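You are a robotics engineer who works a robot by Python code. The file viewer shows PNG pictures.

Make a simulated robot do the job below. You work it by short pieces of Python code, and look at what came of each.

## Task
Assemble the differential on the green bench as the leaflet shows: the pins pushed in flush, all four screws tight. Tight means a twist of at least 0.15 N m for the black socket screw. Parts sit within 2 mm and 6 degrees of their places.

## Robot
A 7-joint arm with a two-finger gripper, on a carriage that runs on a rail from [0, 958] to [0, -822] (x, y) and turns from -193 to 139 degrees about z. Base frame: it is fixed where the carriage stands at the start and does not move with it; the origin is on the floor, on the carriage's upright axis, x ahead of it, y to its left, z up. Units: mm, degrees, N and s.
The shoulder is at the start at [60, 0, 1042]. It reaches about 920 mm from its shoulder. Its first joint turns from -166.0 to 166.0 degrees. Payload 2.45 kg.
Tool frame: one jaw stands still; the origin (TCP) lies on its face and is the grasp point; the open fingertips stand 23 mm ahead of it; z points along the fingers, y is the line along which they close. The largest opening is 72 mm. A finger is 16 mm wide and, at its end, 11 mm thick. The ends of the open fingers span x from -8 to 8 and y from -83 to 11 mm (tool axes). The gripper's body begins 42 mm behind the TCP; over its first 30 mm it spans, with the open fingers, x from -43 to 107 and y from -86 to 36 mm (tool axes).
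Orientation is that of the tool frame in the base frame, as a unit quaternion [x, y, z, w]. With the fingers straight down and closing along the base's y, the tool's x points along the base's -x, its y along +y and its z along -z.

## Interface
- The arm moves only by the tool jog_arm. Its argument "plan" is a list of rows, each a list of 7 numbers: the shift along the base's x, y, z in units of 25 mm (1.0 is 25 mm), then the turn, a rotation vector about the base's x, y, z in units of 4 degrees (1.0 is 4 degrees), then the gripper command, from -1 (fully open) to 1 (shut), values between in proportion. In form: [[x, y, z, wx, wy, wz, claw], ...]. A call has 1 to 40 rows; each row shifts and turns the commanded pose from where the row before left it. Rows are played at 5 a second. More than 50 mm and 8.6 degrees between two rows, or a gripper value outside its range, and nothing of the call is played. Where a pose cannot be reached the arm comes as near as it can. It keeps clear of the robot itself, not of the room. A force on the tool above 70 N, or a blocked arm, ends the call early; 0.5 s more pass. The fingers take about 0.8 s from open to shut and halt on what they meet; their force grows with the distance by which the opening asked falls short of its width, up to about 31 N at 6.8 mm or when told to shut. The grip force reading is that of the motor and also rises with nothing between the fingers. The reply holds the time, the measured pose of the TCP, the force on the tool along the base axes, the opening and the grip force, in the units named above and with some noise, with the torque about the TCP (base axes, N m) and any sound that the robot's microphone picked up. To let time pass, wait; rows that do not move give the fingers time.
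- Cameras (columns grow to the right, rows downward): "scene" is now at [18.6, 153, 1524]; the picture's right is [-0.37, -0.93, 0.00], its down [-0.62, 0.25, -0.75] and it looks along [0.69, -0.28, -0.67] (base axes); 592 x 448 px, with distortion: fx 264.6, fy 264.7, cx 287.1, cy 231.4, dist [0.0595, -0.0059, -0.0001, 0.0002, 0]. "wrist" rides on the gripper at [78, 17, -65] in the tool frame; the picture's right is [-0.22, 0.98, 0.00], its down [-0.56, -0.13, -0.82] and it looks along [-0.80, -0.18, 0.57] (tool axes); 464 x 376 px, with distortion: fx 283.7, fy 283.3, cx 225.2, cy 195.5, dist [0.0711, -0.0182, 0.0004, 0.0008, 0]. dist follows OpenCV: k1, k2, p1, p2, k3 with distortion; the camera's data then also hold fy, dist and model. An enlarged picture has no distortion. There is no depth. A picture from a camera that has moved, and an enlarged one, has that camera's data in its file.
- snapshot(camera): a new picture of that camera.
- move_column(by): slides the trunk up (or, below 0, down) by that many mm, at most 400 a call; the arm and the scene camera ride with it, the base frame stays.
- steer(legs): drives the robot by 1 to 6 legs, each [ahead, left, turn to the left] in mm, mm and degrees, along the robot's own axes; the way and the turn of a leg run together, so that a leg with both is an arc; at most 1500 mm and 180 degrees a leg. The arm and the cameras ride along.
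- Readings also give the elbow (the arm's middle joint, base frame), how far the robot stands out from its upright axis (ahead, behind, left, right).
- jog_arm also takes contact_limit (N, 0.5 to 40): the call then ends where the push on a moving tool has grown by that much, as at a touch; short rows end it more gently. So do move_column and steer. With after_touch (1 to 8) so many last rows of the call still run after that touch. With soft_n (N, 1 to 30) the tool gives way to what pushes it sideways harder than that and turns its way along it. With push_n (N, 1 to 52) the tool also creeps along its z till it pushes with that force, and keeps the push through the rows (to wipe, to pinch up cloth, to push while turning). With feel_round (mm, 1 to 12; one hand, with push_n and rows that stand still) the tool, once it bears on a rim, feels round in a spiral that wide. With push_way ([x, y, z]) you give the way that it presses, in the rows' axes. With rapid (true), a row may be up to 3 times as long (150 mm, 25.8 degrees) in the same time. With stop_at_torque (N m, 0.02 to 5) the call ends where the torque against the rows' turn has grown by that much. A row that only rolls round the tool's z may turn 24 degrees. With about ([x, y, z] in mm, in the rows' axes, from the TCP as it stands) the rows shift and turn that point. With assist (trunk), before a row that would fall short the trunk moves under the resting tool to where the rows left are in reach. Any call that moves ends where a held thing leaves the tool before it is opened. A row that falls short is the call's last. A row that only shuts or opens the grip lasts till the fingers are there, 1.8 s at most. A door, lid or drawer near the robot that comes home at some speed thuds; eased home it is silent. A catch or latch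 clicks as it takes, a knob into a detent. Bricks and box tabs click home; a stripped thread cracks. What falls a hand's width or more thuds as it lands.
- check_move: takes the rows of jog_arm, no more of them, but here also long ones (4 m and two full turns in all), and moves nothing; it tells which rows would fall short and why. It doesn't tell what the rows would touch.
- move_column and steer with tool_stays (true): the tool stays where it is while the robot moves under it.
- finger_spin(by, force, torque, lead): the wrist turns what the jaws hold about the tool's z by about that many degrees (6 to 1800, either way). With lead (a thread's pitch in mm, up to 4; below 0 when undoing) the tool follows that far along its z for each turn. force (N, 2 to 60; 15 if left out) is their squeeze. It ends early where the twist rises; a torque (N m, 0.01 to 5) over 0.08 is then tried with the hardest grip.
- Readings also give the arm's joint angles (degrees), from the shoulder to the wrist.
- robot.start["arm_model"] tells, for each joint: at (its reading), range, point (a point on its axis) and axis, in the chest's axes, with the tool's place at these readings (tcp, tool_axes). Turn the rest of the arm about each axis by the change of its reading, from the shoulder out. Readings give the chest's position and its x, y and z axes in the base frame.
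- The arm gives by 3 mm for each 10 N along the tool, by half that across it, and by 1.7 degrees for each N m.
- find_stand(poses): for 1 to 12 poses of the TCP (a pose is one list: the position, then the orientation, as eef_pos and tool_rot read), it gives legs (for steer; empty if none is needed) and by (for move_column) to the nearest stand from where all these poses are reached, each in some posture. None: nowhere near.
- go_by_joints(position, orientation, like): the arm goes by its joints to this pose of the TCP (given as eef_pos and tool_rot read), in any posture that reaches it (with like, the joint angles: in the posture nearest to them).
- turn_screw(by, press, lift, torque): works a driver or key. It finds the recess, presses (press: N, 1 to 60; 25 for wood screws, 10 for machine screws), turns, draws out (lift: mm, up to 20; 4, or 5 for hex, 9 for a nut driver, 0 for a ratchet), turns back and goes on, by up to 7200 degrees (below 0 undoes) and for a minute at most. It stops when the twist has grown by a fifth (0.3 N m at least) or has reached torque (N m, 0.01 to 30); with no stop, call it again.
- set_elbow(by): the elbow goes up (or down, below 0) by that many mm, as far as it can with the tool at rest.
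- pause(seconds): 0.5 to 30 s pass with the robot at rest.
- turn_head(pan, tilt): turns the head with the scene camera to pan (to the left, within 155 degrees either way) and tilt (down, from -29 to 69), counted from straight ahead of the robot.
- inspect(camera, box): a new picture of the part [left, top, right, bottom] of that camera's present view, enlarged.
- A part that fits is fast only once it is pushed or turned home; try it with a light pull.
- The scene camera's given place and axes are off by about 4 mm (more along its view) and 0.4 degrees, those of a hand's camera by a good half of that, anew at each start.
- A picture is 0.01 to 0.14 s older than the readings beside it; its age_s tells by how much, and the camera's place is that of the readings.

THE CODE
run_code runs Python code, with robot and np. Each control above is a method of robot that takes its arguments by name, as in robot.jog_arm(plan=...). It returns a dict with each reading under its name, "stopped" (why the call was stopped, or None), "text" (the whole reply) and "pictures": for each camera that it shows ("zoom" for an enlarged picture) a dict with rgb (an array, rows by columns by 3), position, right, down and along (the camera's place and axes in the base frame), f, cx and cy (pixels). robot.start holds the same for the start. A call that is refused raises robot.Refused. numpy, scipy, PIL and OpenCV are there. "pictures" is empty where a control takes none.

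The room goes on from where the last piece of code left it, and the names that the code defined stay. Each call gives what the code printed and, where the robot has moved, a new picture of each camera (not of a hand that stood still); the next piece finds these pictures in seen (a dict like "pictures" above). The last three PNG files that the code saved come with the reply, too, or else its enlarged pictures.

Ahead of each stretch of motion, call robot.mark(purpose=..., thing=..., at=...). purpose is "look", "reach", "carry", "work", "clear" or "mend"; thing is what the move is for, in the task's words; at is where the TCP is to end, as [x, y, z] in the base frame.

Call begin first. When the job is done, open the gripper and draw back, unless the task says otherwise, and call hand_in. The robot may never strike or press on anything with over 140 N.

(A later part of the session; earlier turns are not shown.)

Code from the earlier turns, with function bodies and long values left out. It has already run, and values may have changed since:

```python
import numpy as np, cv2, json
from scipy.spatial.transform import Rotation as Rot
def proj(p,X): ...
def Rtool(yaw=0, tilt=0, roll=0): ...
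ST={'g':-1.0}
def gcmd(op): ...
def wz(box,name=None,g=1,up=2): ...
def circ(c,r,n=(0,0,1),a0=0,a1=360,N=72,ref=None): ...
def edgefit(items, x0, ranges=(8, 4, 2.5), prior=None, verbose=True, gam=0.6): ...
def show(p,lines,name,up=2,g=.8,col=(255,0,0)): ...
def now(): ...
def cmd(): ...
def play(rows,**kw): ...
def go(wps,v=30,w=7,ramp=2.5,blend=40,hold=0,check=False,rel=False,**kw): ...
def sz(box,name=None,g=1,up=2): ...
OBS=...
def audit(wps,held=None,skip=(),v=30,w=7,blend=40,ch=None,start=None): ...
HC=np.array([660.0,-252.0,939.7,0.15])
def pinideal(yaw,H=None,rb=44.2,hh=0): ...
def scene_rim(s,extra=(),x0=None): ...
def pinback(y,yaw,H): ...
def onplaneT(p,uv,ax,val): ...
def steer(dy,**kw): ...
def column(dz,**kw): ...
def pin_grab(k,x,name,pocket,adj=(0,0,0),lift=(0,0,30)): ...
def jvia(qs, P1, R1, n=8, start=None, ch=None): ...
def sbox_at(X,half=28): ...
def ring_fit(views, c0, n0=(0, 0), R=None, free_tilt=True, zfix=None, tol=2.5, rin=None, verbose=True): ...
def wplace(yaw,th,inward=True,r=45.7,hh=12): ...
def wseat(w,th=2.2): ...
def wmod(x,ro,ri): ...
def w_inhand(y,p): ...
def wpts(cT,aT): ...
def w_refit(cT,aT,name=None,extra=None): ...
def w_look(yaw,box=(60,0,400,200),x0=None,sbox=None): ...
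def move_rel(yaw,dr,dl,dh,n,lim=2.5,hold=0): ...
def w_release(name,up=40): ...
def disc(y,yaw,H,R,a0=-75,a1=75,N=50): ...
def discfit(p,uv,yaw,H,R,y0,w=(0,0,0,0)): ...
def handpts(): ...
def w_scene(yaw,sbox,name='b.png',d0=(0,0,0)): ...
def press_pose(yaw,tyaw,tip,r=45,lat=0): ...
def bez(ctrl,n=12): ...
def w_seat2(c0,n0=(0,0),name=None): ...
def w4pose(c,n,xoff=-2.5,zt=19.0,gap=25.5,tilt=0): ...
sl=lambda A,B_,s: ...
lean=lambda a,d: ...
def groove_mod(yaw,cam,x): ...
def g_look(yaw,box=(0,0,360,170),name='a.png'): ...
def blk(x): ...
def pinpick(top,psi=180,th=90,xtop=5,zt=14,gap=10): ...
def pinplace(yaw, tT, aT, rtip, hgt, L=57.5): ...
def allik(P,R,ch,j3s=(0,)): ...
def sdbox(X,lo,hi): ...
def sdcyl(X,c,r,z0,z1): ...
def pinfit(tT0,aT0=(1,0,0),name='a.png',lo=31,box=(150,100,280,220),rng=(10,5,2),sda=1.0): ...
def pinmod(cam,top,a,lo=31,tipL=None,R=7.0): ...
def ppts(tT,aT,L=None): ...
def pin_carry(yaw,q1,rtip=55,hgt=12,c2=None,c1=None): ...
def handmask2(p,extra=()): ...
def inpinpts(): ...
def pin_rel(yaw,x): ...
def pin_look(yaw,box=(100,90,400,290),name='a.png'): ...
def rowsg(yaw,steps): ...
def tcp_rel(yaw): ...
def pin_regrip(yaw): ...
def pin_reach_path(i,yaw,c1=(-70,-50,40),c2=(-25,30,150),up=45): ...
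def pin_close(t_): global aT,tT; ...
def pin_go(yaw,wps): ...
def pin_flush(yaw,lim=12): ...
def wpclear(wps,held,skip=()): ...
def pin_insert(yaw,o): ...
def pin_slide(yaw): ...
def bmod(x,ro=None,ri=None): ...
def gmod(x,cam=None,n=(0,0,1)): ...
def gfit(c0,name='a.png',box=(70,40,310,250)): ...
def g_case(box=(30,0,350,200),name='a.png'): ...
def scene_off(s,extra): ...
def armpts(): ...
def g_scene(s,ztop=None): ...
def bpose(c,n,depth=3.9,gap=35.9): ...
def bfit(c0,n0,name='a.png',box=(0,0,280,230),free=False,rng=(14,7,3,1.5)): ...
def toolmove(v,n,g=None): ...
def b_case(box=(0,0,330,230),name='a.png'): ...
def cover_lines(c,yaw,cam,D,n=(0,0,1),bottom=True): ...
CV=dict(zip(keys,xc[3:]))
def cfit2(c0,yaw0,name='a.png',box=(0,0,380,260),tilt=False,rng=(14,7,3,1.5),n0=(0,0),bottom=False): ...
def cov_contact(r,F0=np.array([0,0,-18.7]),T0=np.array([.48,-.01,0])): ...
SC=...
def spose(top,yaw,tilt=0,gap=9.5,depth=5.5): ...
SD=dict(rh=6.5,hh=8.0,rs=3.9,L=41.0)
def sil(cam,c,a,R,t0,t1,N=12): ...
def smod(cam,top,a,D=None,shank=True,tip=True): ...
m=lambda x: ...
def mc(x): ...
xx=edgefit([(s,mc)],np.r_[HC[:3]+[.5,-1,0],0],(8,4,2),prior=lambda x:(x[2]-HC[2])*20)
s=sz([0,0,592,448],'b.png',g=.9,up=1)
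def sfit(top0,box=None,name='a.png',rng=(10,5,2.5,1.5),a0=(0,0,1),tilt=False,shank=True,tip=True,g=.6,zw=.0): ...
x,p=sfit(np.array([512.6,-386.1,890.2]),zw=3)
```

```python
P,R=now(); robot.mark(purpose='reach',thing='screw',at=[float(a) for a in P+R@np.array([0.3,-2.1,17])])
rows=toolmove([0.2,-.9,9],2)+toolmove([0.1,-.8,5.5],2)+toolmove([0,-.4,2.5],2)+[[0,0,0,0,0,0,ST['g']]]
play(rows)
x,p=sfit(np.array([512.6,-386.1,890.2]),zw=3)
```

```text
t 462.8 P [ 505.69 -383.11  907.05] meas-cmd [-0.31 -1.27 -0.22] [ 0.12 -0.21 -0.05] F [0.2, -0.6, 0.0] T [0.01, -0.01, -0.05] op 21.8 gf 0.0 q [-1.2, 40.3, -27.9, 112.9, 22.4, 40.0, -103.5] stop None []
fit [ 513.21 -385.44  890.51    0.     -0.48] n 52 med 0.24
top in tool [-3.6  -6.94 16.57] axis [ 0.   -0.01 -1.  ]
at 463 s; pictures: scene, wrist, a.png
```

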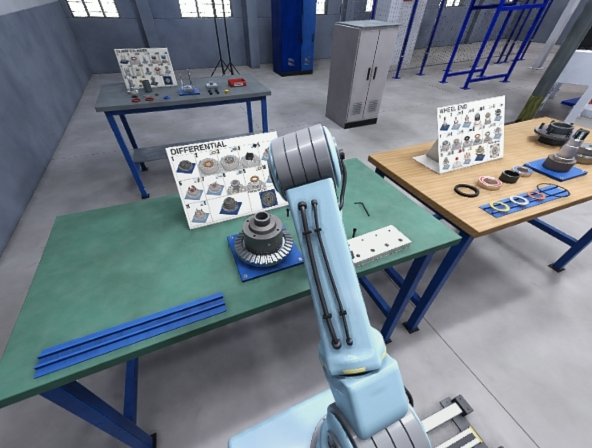

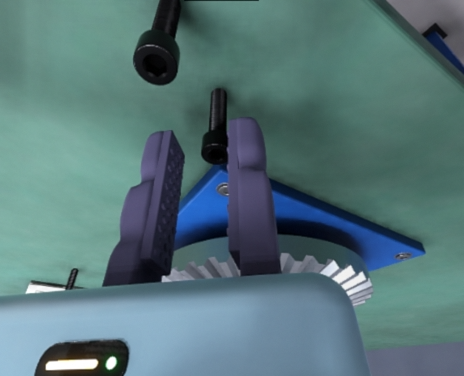

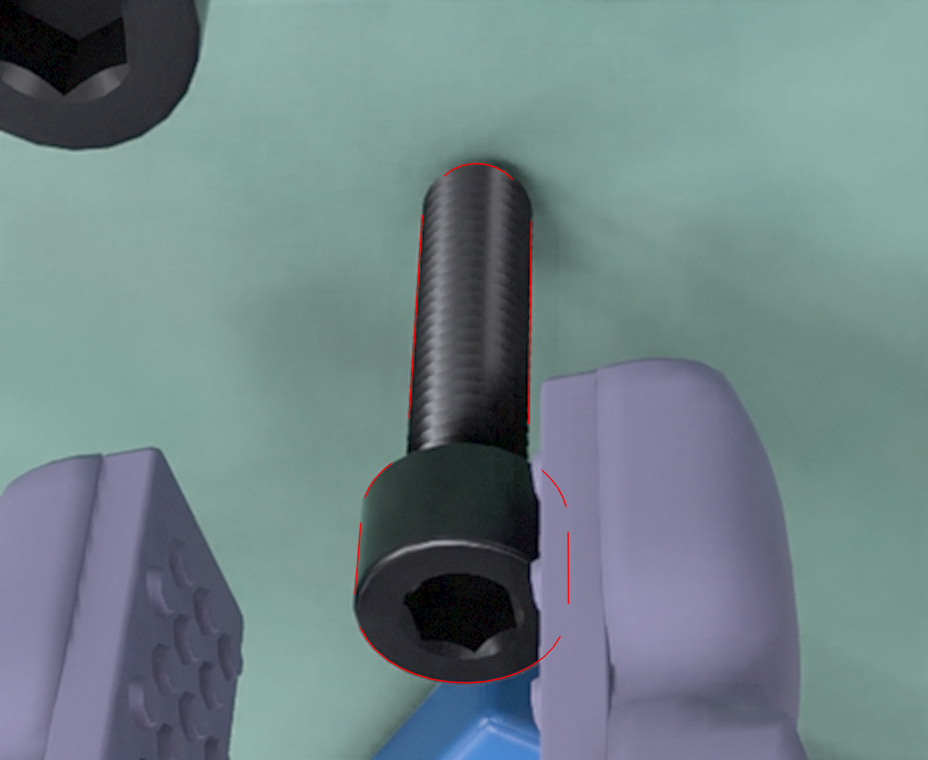

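```python
play([[0,0,0,0,0,0,gcmd(o)] for o in (17,13,9,7,7)])
P,R=now(); robot.mark(purpose='carry',thing='screw',at=[621.6+2.5,-290.5+6.5,1020.])
OBS.pop('s1')
HC=np.array(HC,float); print(HC)
x,p=sfit(x[:3],zw=3,tilt=True)
```

```text
t 464.4 P [ 505.68 -383.16  907.05] meas-cmd [-0.26 -1.08 -0.18] [ 0.1  -0.18 -0.04] F [-0.8, 0.2, -0.3] T [0.0, -0.06, -0.03] op 11.6 gf 18.4 q [-1.2, 40.3, -27.9, 112.9, 22.4, 40.0, -103.5] stop None ['mean force: [0.21, -0.01, -0.02]']
[ 660.   -252.    939.7     0.15]
fit [ 512.67 -384.95  890.52    0.06   -0.55] n 39 med 0.07
top in tool [-3.6  -6.19 16.55] axis [ 0.   -0.01 -1.  ]
at 464 s; pictures: scene, wrist, a.png
```

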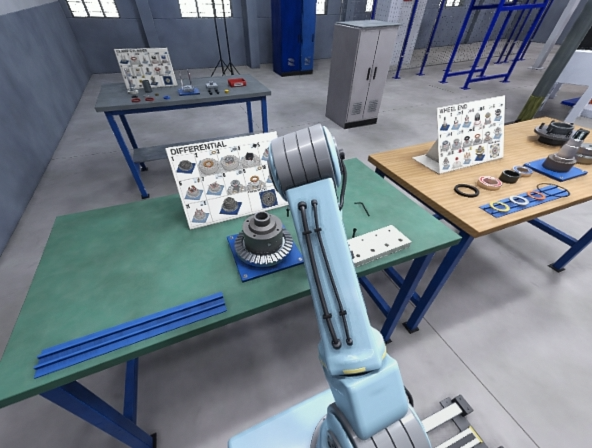

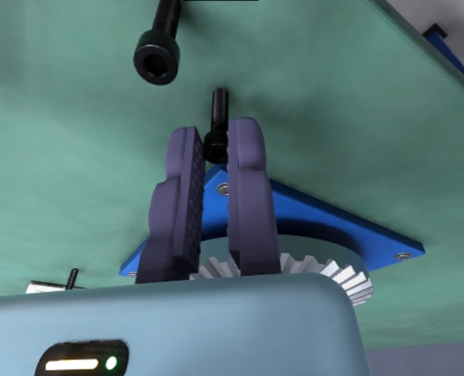

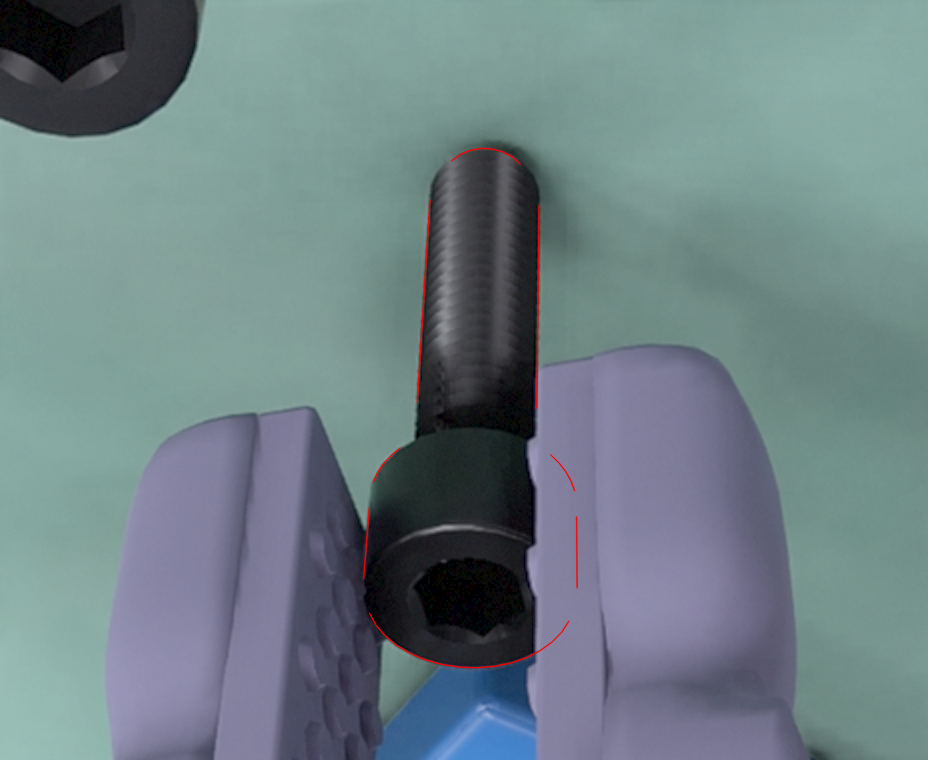

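```python
def heldscrew(x,p):
    top=p['R'].T@(x[:3]-p['P']); a=np.array([0,0,1.])+np.r_[x[3:5]*np.pi/180,0]; a=p['R'].T@(a/np.linalg.norm(a)); return top,a
HS=heldscrew(x,p); tipT=HS[0]-HS[1]*SD['L']; print(tipT)
def holes(c=None,yaw=None):
    c=HC[:3] if c is None else c; yaw=HC[3] if yaw is None else yaw; Rz=Rot.from_euler('z',yaw,degrees=True).as_matrix()
    return {k:np.array(c[:3])+Rz@np.array([a*38.45,b*38.45,28.0]) for k,a,b in(('A',-1,-1),('B',-1,1),('C',1,-1),('D',1,1))}
H=holes(); print(H)
R1=Rtool(45); Ph=H['A']+[0,0,7]-R1@tipT; P,R=cmd()
Pa=P+[0,0,25]
B=bez([Pa,Pa+[0,0,110],Ph+[-15,-12,45],Ph],12)
wps=[(Pa,R1)]+[(b,R1) for b in B]
heldS=np.array([HS[0]-HS[1]*t for t in np.linspace(0,40.2,6)])
audit(wps,held=heldS,skip=('bench',),v=30,blend=12)
```

```text
[-3.66 -5.83 56.75]
{'A': array([ 621.65, -290.55,  967.7 ]), 'B': array([ 621.45, -213.65,  967.7 ]), 'C': array([ 698.55, -290.35,  967.7 ]), 'D': array([ 698.35, -213.45,  967.7 ])}
11 rows; maxstep [2. 3. 0. 4. 5. 5. 3.] ikerr 0.0 minJ6 41.0 end [-12.  38. -28.  88.   1.  69. -85.] 
 {'finger': ('s2', 23.5, 0), 'body': ('s2', 61.8, 0), 'wrist': ('s2', 102.8, 0), 'arm': ('cover', 124.5, 0), 'held': ('cover', 7.0, 10)}
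every row is in reach
at 464 s; pictures: scene, wrist
```

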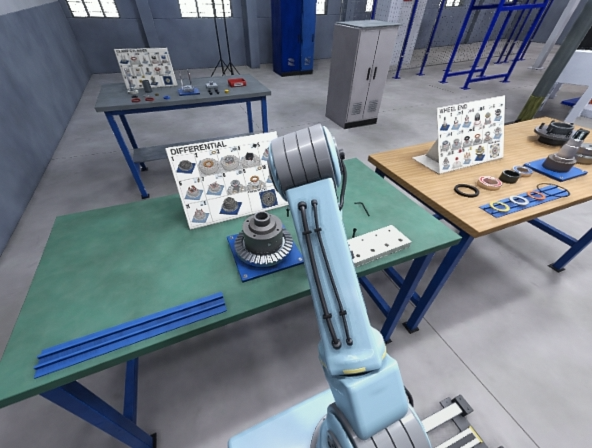

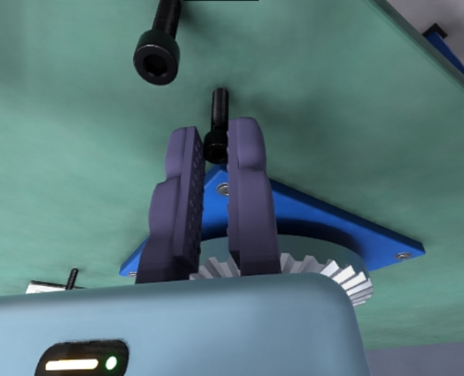

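```python
go(wps,v=26,blend=12,ramp=3.5,hold=1)
def aimscrew(k,box=(110,20,340,206)):
    global HS
    P,R=now()
    xs,ps=sfit(P+R@HS[0],name='b.png',a0=R@HS[1],tilt=True,zw=3)
    a=R@HS[1]+np.r_[xs[3:5]*np.pi/180,0]; a/=np.linalg.norm(a); HS=(ps['R'].T@(xs[:3]-ps['P']),ps['R'].T@a)
    xc,pc=cfit2(HC[:3],HC[3],name='c.png',box=(0,0,464,300))
    tip=xs[:3]-a*SD['L']; hk=holes(xc[:3],xc[3])[k]
    p=wz(box); 
    sm=smod(p['position'],xs[:3],a); scr=np.vstack([circ(xs[:3]-a*t,r+.3,a,N=16) for t,r in((8,3.9),(40.2,3.9))])
    p['mask']=handmask2(p,[scr])
    m=lambda x:[circ(np.r_[x[:2],hk[2]],CV['rhole'],[0,0,1],N=48)]
    xh=edgefit([(p,m)],hk[:2],(12,6,3,1.5)); show(p,m(xh)+sm+[circ(np.r_[tip[:2],hk[2]],3.87,[0,0,1],N=24)],'a.png',g=.6)
    hh=np.r_[xh,hk[2]]; print('hole(cover fit)',hk,'hole(own)',hh,'tip',tip,'err',hh-tip,'in tool',R.T@(hh-tip),'axis',a)
    return hh,tip
hh,tip=aimscrew('A')
```

```text
t 467.4 P [ 615.42 -289.82 1031.  ] meas-cmd [ 0.6  -1.01 -0.57] [ 0.12 -0.18 -0.09] F [0.6, -0.2, -1.1] T [-0.01, 0.0, -0.02] op 11.6 gf 18.4 q [-15.1, 39.5, -34.5, 87.8, 5.1, 70.8, -89.8] stop None []
fit [ 622.33 -291.63 1014.5    -0.      0.07] n 39 med 0.22
top in tool [-3.56 -6.15 16.52] axis [ 0.   -0.01 -1.  ]
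fit [ 659.35 -252.17  940.4     0.04    0.     -0.  ] n 126 med 0.24
in tool: top [-57.6   -4.32  23.88] axis [-0. -0. -1.]
fit [ 620.74 -290.61] n 28 med 0.02
hole(cover fit) [ 620.92 -290.64  968.4 ] hole(own) [ 620.74 -290.61  968.4 ] tip [ 622.26 -291.3   974.3 ] err [-1.51  0.7  -5.9 ] in tool [0.6  1.57 5.9 ] axis [ 0.   -0.01  1.  ]
at 467 s; pictures: scene, wrist, b.png, c.png, a.png
```

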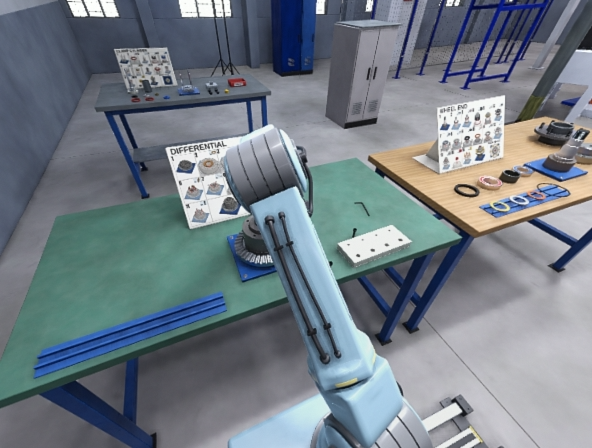

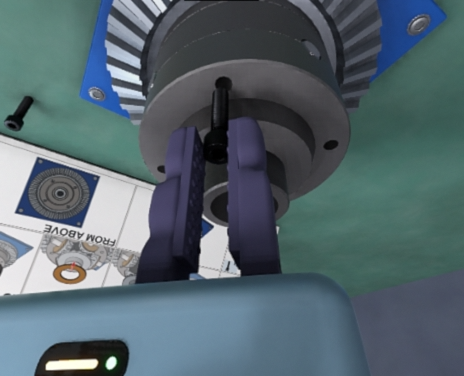

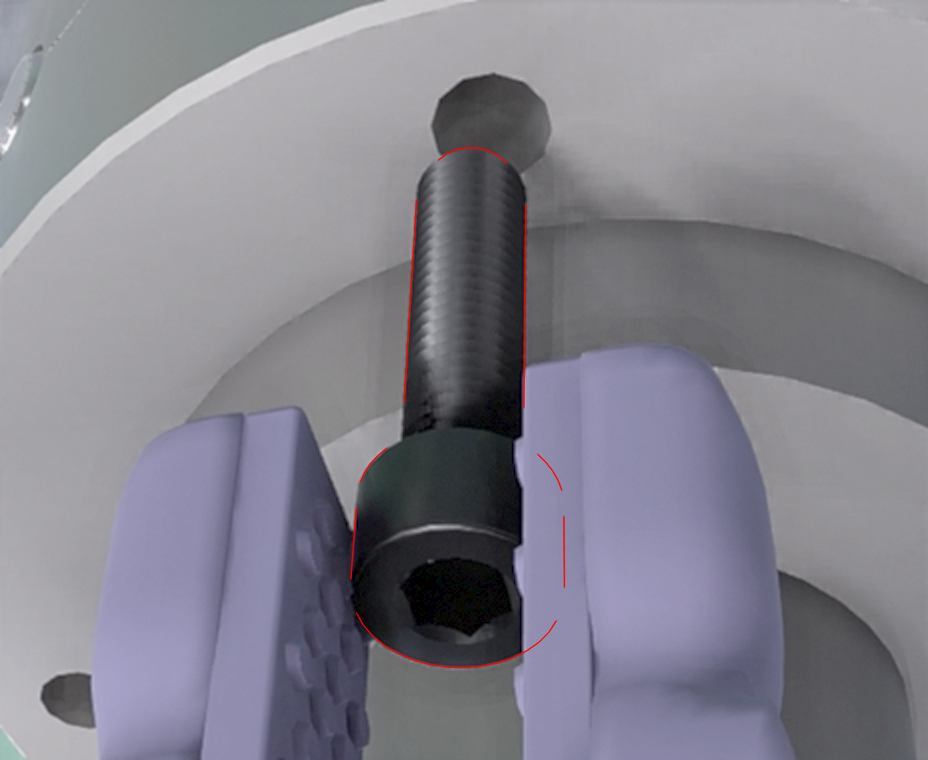

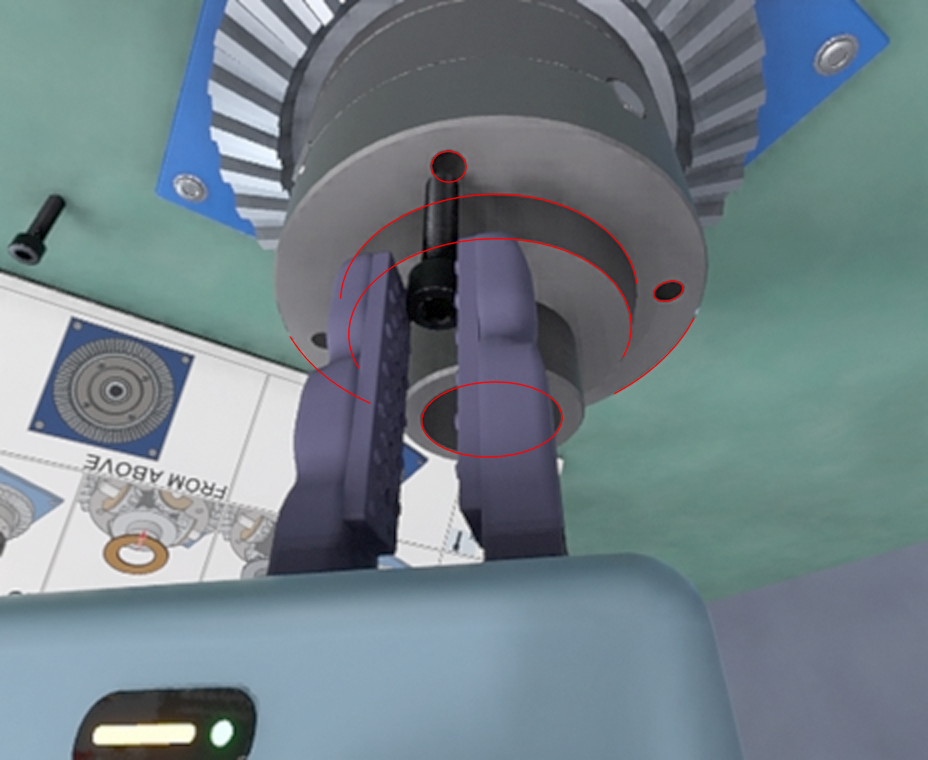

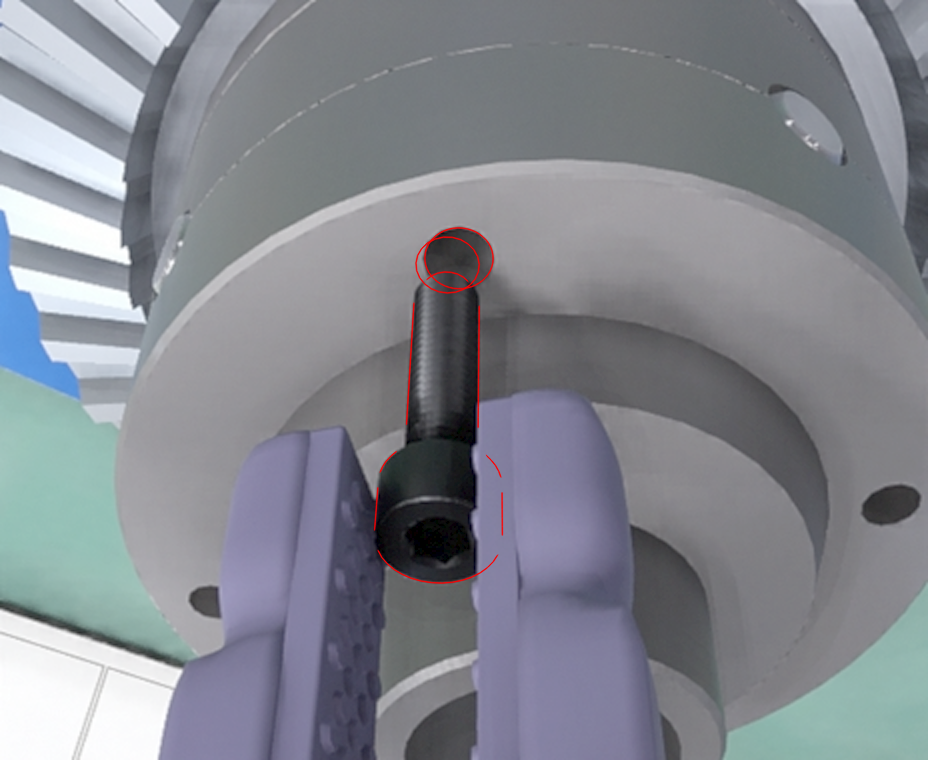

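```python
def shift(d,n,hold=1,**kw):
    d=np.array(d,float); return play([[float(a) for a in d/25/n]+[0,0,0,ST['g']]]*n+[[0,0,0,0,0,0,ST['g']]]*hold,**kw)
e=hh-tip
shift([e[0],e[1],-3.8],3)
hh,tip=aimscrew('A')
```

```text
t 468.2 P [ 614.13 -289.48 1027.  ] meas-cmd [ 0.77 -1.25 -0.71] [ 0.09 -0.24 -0.06] F [0.1, 0.6, -0.7] T [0.01, 0.01, 0.01] op 11.6 gf 17.7 q [-15.2, 39.5, -34.4, 88.5, 5.5, 69.9, -89.7] stop None []
fit [ 621.02 -291.3  1010.54   -0.12   -0.04] n 38 med 0.23
top in tool [-3.51 -6.13 16.49] axis [ 0.   -0.01 -1.  ]
fit [ 659.72 -252.45  940.06   -0.01    0.     -0.  ] n 120 med 0.21
in tool: top [-58.33  -5.94  20.27] axis [-0. -0. -1.]
fit [ 621.1  -290.79] n 10 med 0.03
hole(cover fit) [ 621.26 -290.89  968.06] hole(own) [ 621.1  -290.79  968.06] tip [ 621.08 -290.95  970.34] err [ 0.02  0.16 -2.28] in tool [-0.11  0.1   2.28] axis [-0.   -0.01  1.  ]
at 468 s; pictures: scene, wrist, b.png, c.png, a.png
```

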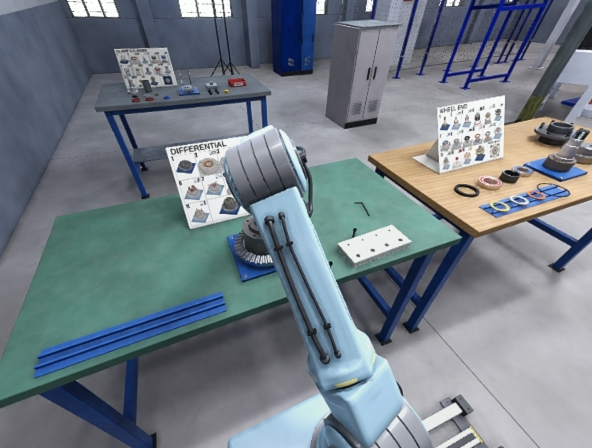

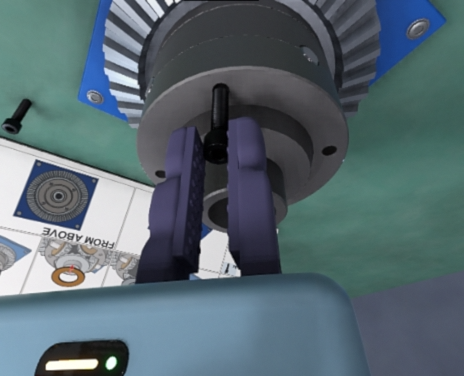

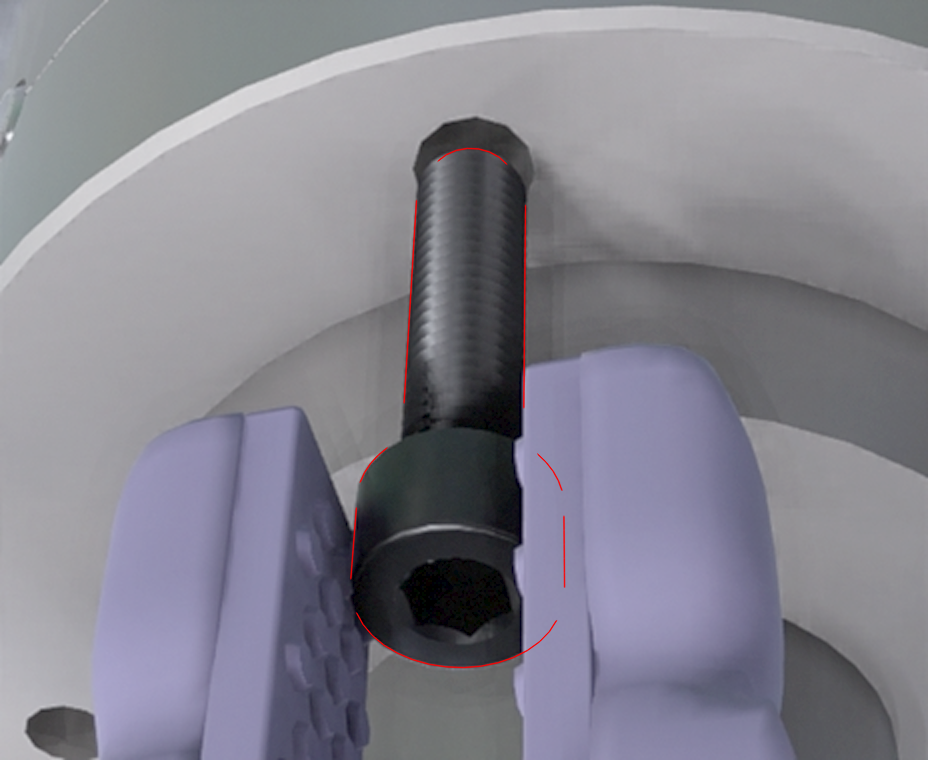

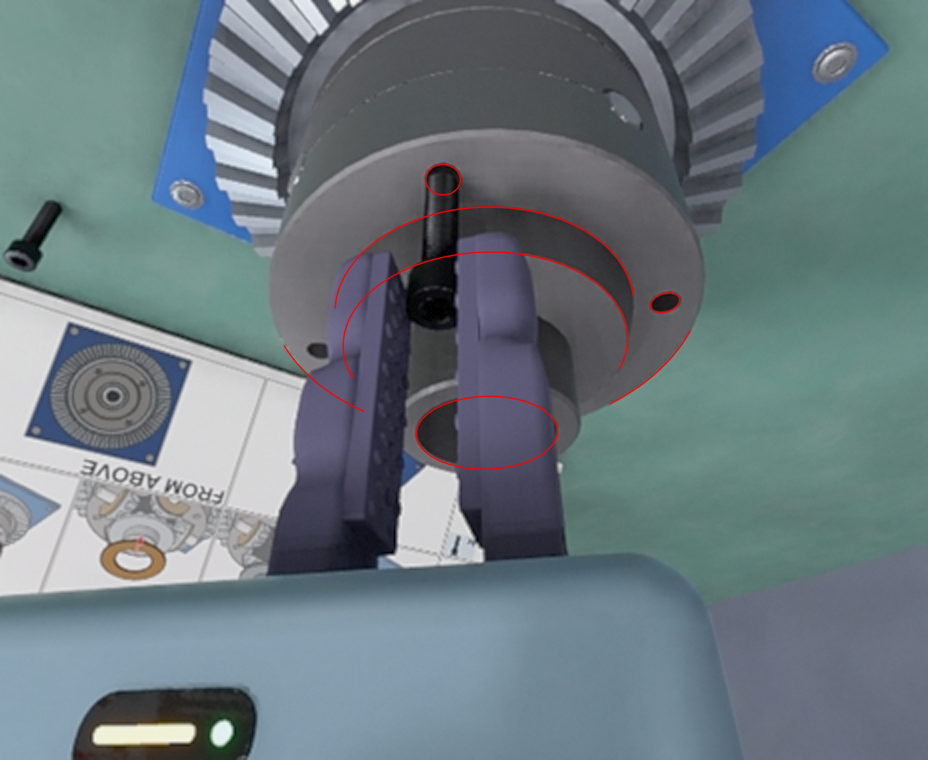

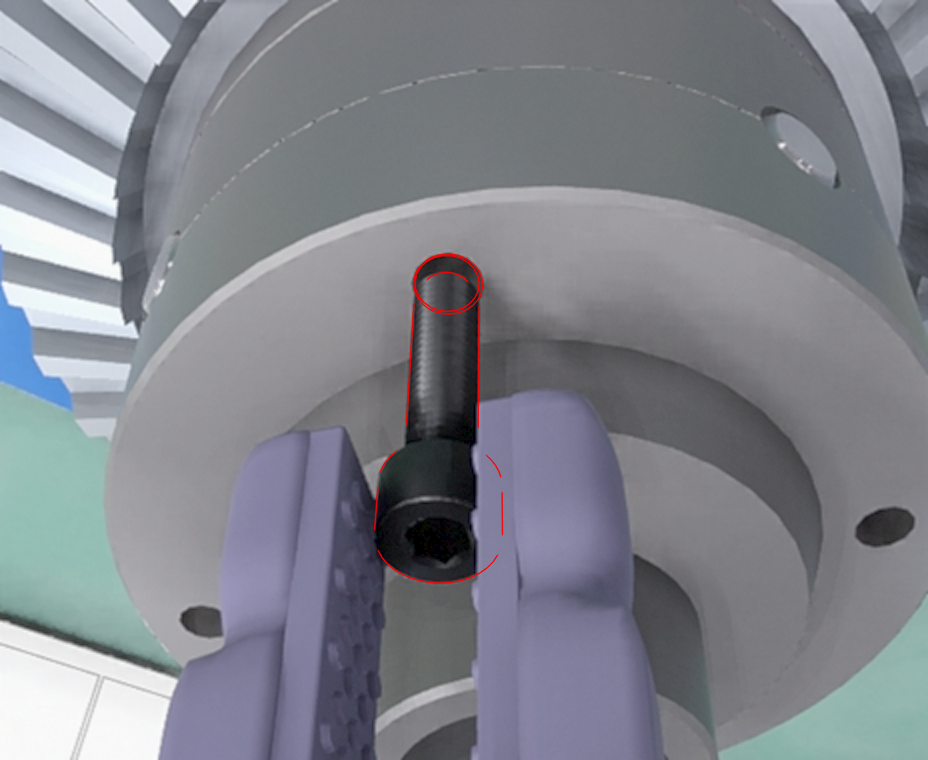

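```python
def down(steps,lim=3,dxy=(0,0),**kw):
    T=sum(steps); rows=[[float(dxy[0]*s/T/25),float(dxy[1]*s/T/25),-s/25,0,0,0,ST['g']] for s in steps]
    return play(rows,contact_limit=lim,**kw)
z0=now()[0][2]
down([1.2,1.2,1.5,2,3,4,4,4,3,2,1.5,1,1,1,1],lim=3)
print('went',z0-now()[0][2])
xc,pc=cfit2(HC[:3],HC[3],name='c.png',box=(0,40,464,340))
P,R=now(); print('head top h',(P+R@HS[0])[2]-xc[2],(P+R@HS[0])[:2]-holes(xc[:3],xc[3])['A'][:2])
p=wz([160,90,290,196],'a.png',g=.6)
```

```text
t 472.0 P [ 613.13 -290.32  998.26] meas-cmd [-0.5  -1.65  2.2 ] [ 0.14 -0.21 -0.06] F [1.6, -0.5, 0.9] T [0.03, -0.01, 0.05] op 11.6 gf 18.0 q [-14.4, 41.4, -33.1, 90.5, 8.3, 65.2, -89.3] stop stopped in row 15: the force on the tool changed by as much as was asked; the commanded pose now lies on the row's line, as far along as the tool got []
went 28.739742169819237
fit [ 659.28 -252.73  940.53    0.08    0.     -0.01] n 71 med 0.24
in tool: top [-59.27  -5.99  -8.87] axis [-0.01 -0.   -1.  ]
head top h 41.27259051869851 [-0.86 -0.89]
at 472 s; pictures: scene, wrist, c.png, a.png
```

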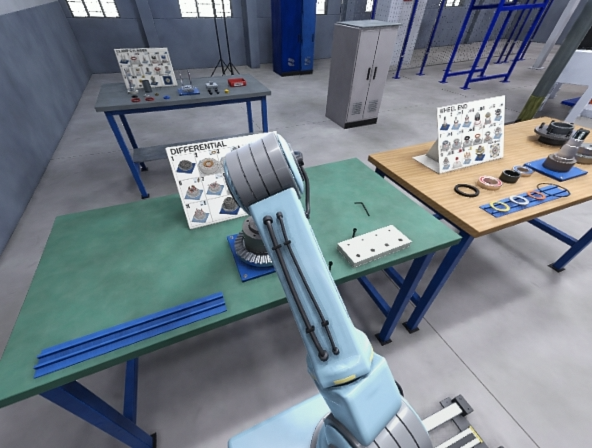

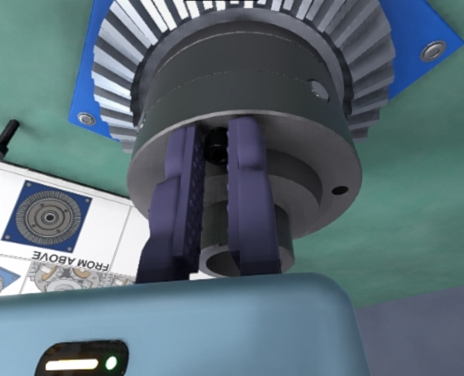

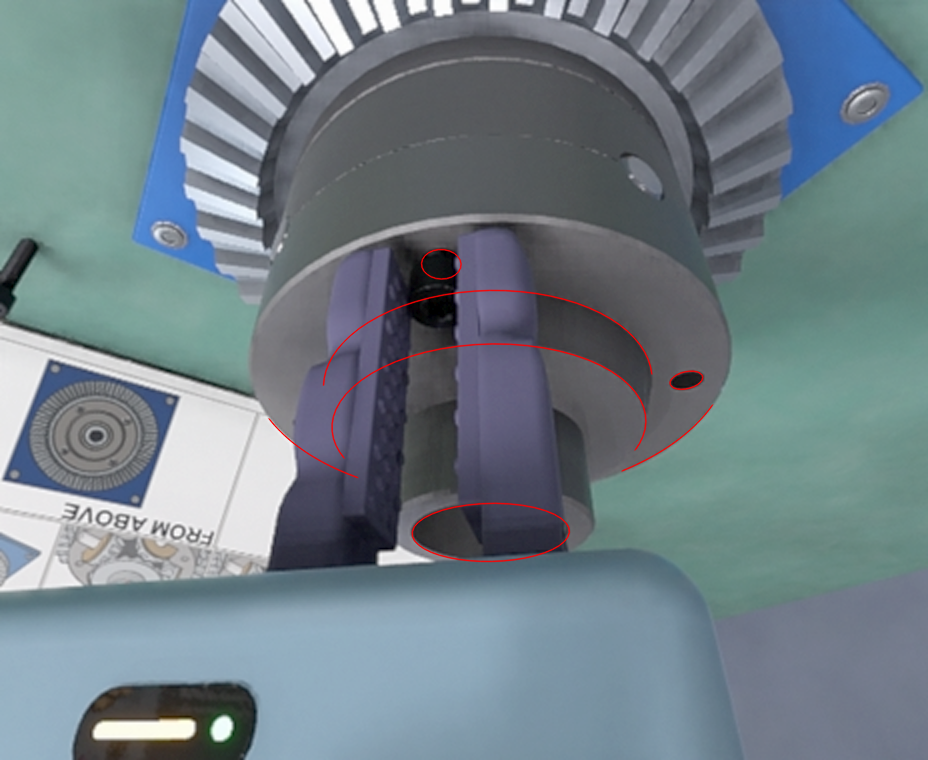

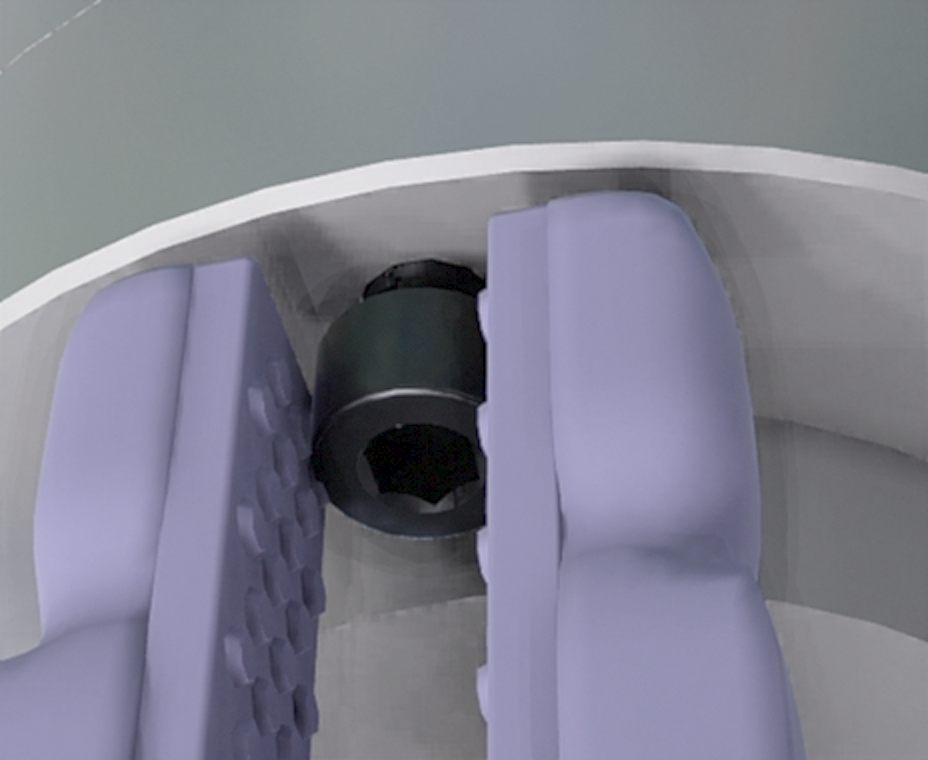

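```python
def release(op=22):
    P,R=cmd(); robot.mark(purpose='clear',thing='screw',at=[float(a) for a in P+[0,0,22]])
    rows=[[0,0,0,0,0,0,gcmd(14)]]+toolmove([0,.6,0],1,gcmd(17))+toolmove([0,.9,0],1,gcmd(op))
    return rows
s2=np.array([489.3,-422,890.2])
# better estimate of s2 from earlier wrist views is not at hand: use the scene picture
for k in('s2','s3','s4'):
    c=SC[k].copy(); c[2]=890.2; s=sz(sbox_at(c-[0,0,20],22)); 
    m=lambda x:smod(s['position'],np.r_[x,890.2],[0,0,1])
    x=edgefit([(s,m)],c[:2],(14,7,3)); show(s,m(x),k+'.png',g=.7)
```

```text
fit [ 491.03 -421.71] n 69 med 0.24
numpy/_core/fromnumeric.py:3860: RuntimeWarning: Mean of empty slice.
  return _methods._mean(a, axis=axis, dtype=dtype,
numpy/_core/_methods.py:144: RuntimeWarning: invalid value encountered in scalar divide
  ret = ret.dtype.type(ret / rcount)
fit [ 810. -402.] n 0 med nan
fit [ 599.97 -581.37] n 74 med 0.25
at 472 s; pictures: s2.png, s3.png, s4.png
```

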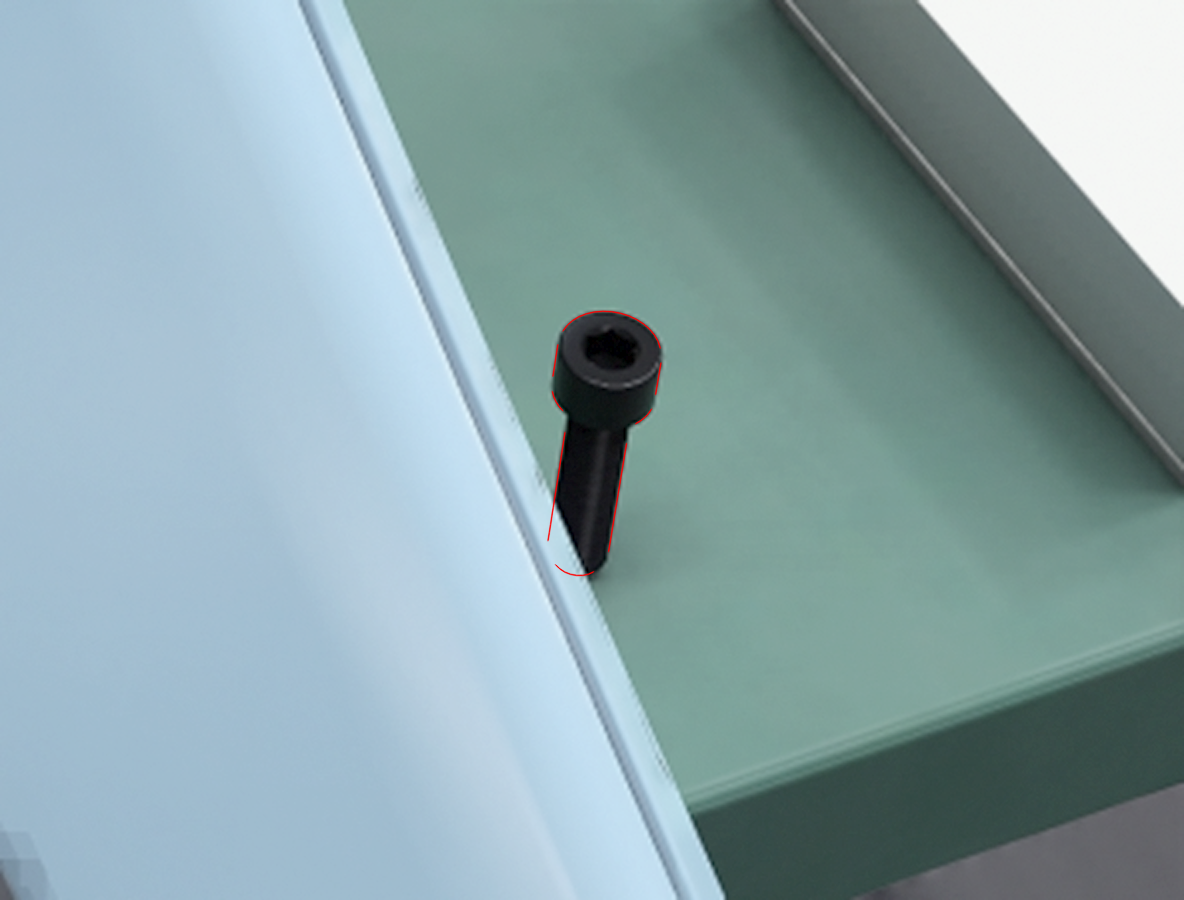

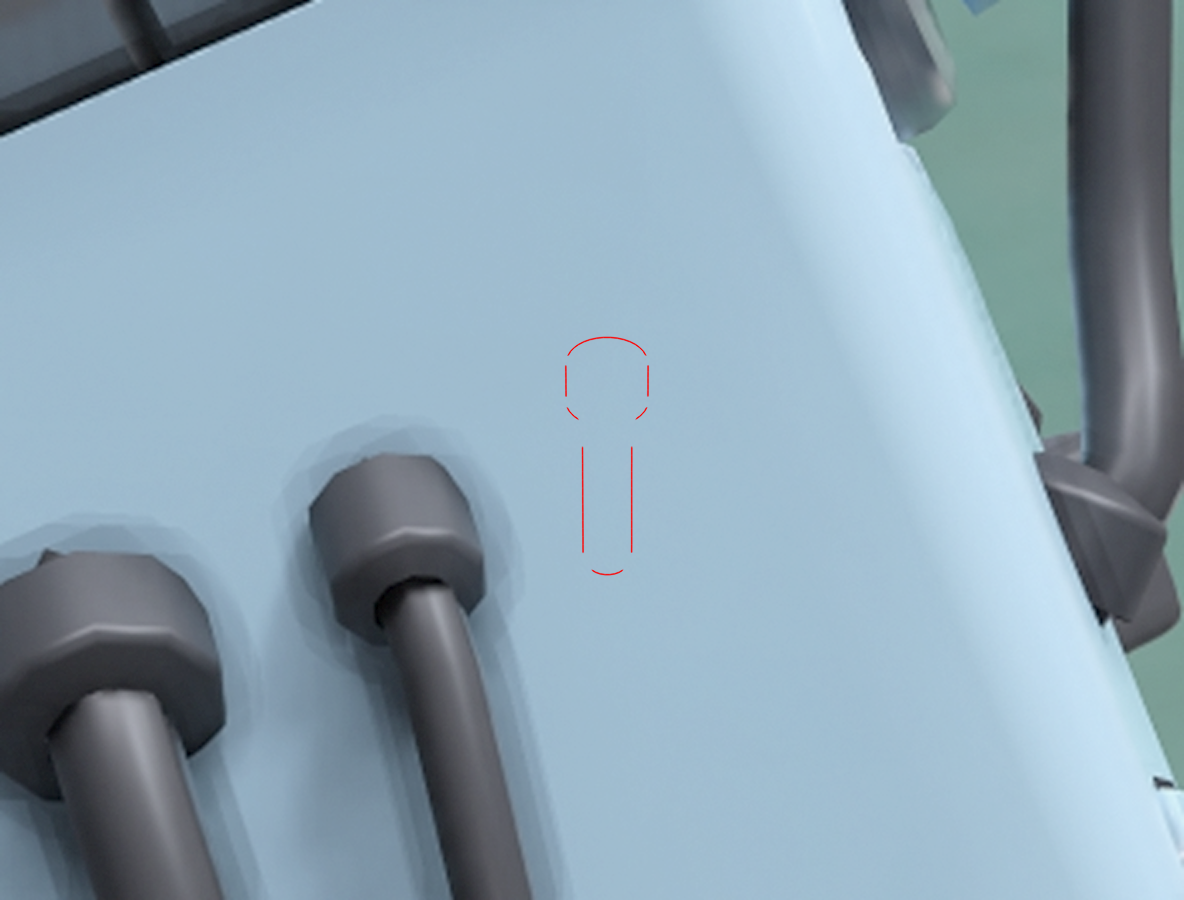

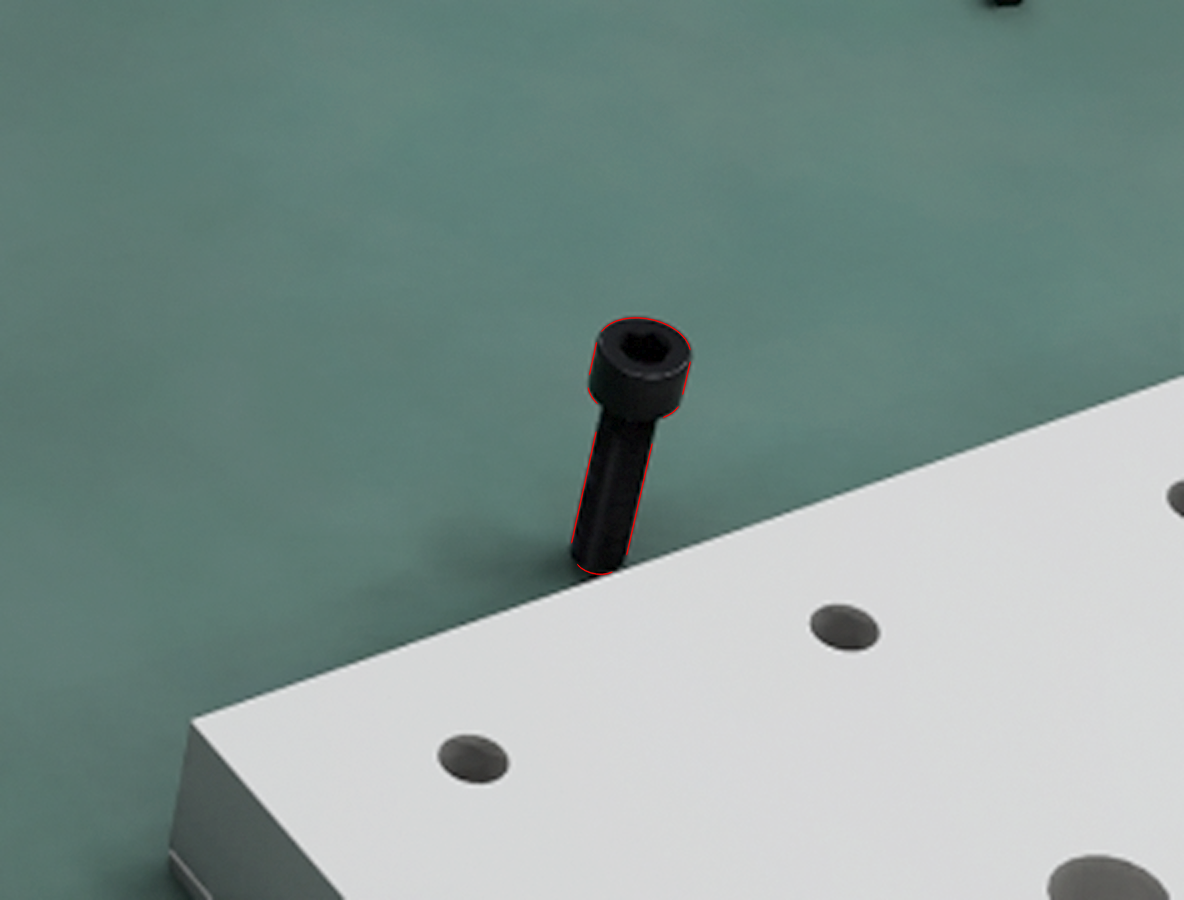

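```python
SC['s2']=np.array([490.5,-420.6,890.2]); SC['s4']=np.array([599.5,-580.3,890.2]); SC['s3'][2]=890.2
def gpose(top,yaw,tilt=0,x=-2.5,gap=7.3,depth=7.0): R=Rtool(yaw,tilt); return top-R@np.array([x,-gap,23-depth]),R
play(release())
Pg,R1=gpose(SC['s2'],0,gap=9.5); Ph=Pg+[0,0,14]; P,R=cmd(); Pa=P+[0,0,16]
robot.mark(purpose='reach',thing='screw',at=[float(a) for a in Pg])
B=bez([Pa,Pa+[-15,-15,30],Ph+[0,0,110],Ph],12)
wps=[(Pa,R)]+[(b,sl(R,R1,min(1,(i+1)/10))) for i,b in enumerate(B)]
audit(wps,v=28,w=7,blend=12)
```

```text
t 473.1 P [ 612.89 -288.91  997.71] meas-cmd [ 1.03  0.43 -0.69] [-0.3   0.13  0.01] F [0.1, -0.1, -0.3] T [-0.02, 0.02, 0.01] op 22.0 gf 0.0 q [-14.7, 41.4, -33.1, 90.5, 8.0, 65.4, -89.1] stop None []
12 rows; maxstep [2. 3. 0. 4. 5. 4. 6.] ikerr 0.0 minJ6 43.0 end [ -2.  40. -33. 114.  24.  43. -66.] 
 {'finger': ('s2', 4.2, 11), 'body': ('cover', 41.3, 0), 'wrist': ('cover', 81.8, 0), 'arm': ('cover', 120.1, 0)}
every row is in reach
at 473 s; pictures: scene, wrist
```

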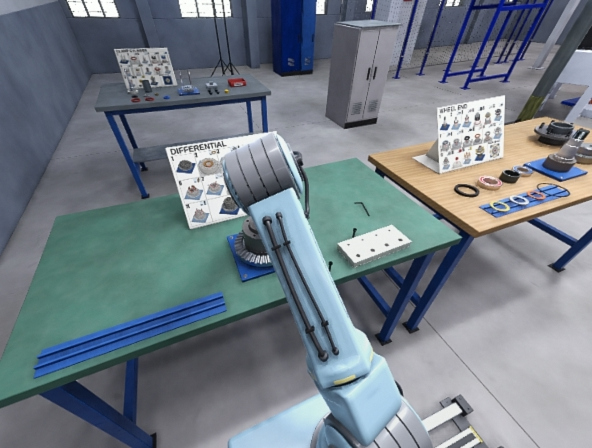

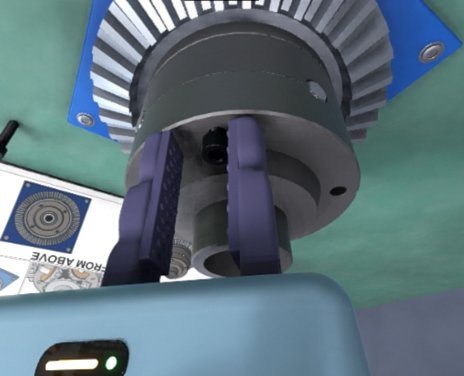

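```python
go(wps,v=26,w=7,blend=12,ramp=3.5,hold=1)
x,p=sfit(SC['s2'],zw=3)
```

```text
t 476.2 P [ 487.56 -410.08  918.81] meas-cmd [-0.55  1.27 -1.74] [0.05 0.32 0.29] F [1.1, 0.4, -0.7] T [-0.01, 0.02, 0.02] op 22.0 gf 0.1 q [-5.8, 41.9, -39.8, 113.7, 29.7, 46.5, -72.6] stop None []
fit [ 489.43 -421.02  891.4    -0.     -0.01] n 74 med 0.06
top in tool [ -1.96 -10.98  27.39] axis [ 0.01  0.   -1.  ]
at 476 s; pictures: scene, wrist, a.png
```

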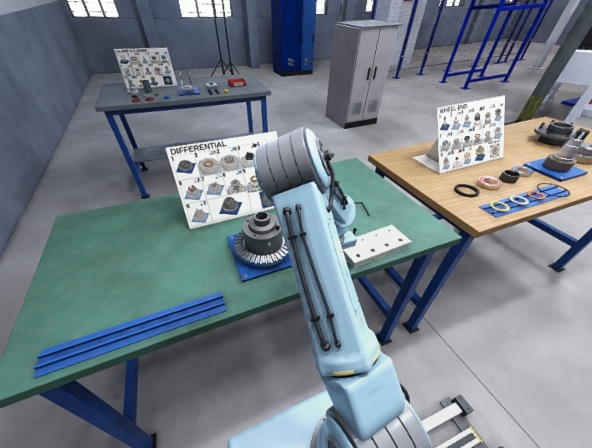

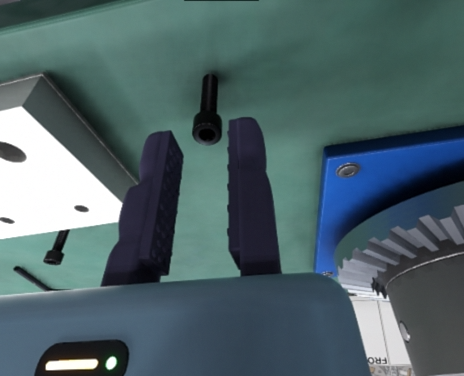

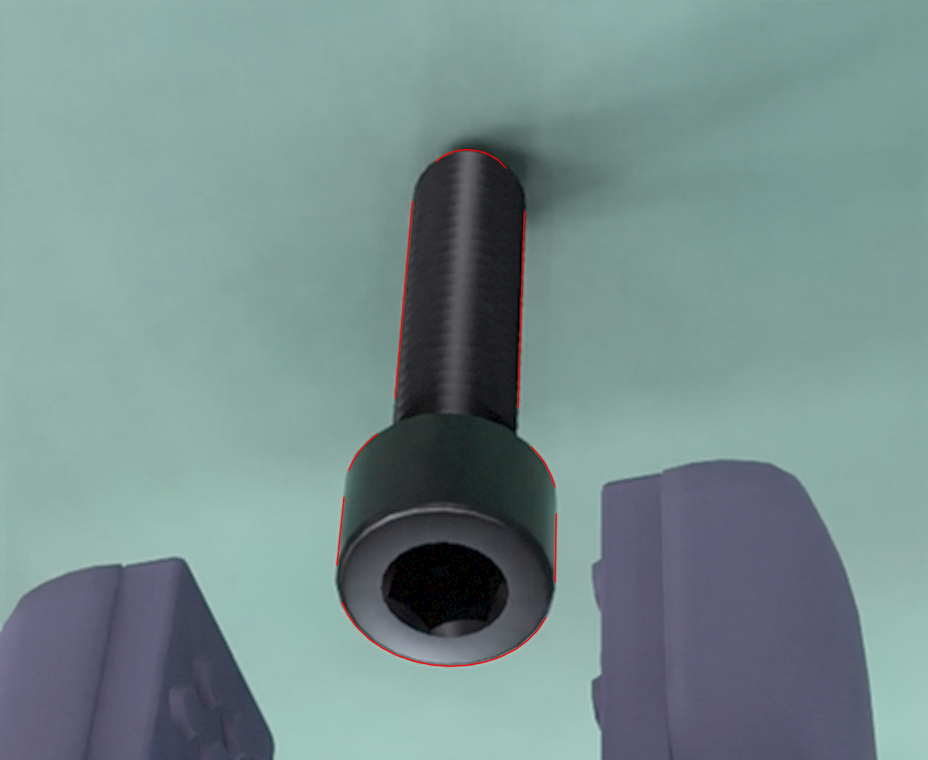

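```python
def lower_to(x,p,want=(-2.5,-8.2,16.3)):
    t=p['R'].T@(x[:3]-p['P']); d=t-np.array(want); print('move',d)
    rows=toolmove(d*[.6,.4,.55],2)+toolmove(d*[.3,.4,.35],1)+toolmove(d*[.1,.2,.1],1)+[[0,0,0,0,0,0,ST['g']]]
    return play(rows)
lower_to(x,p)
x,p=sfit(x[:3],zw=1)
```

```text
move [ 0.54 -2.78 11.09]
t 477.4 P [ 487.35 -412.8   907.09] meas-cmd [-0.03  1.11 -2.2 ] [0.08 0.19 0.26] F [0.0, 0.6, -0.2] T [-0.01, -0.01, -0.02] op 22.0 gf 0.0 q [-5.4, 43.5, -39.7, 113.7, 32.0, 45.7, -74.4] stop None []
fit [ 489.27 -420.81  891.49   -0.     -0.01] n 60 med 0.25
top in tool [-1.94 -8.05 15.58] axis [ 0.  0. -1.]
at 477 s; pictures: scene, wrist, a.png
```

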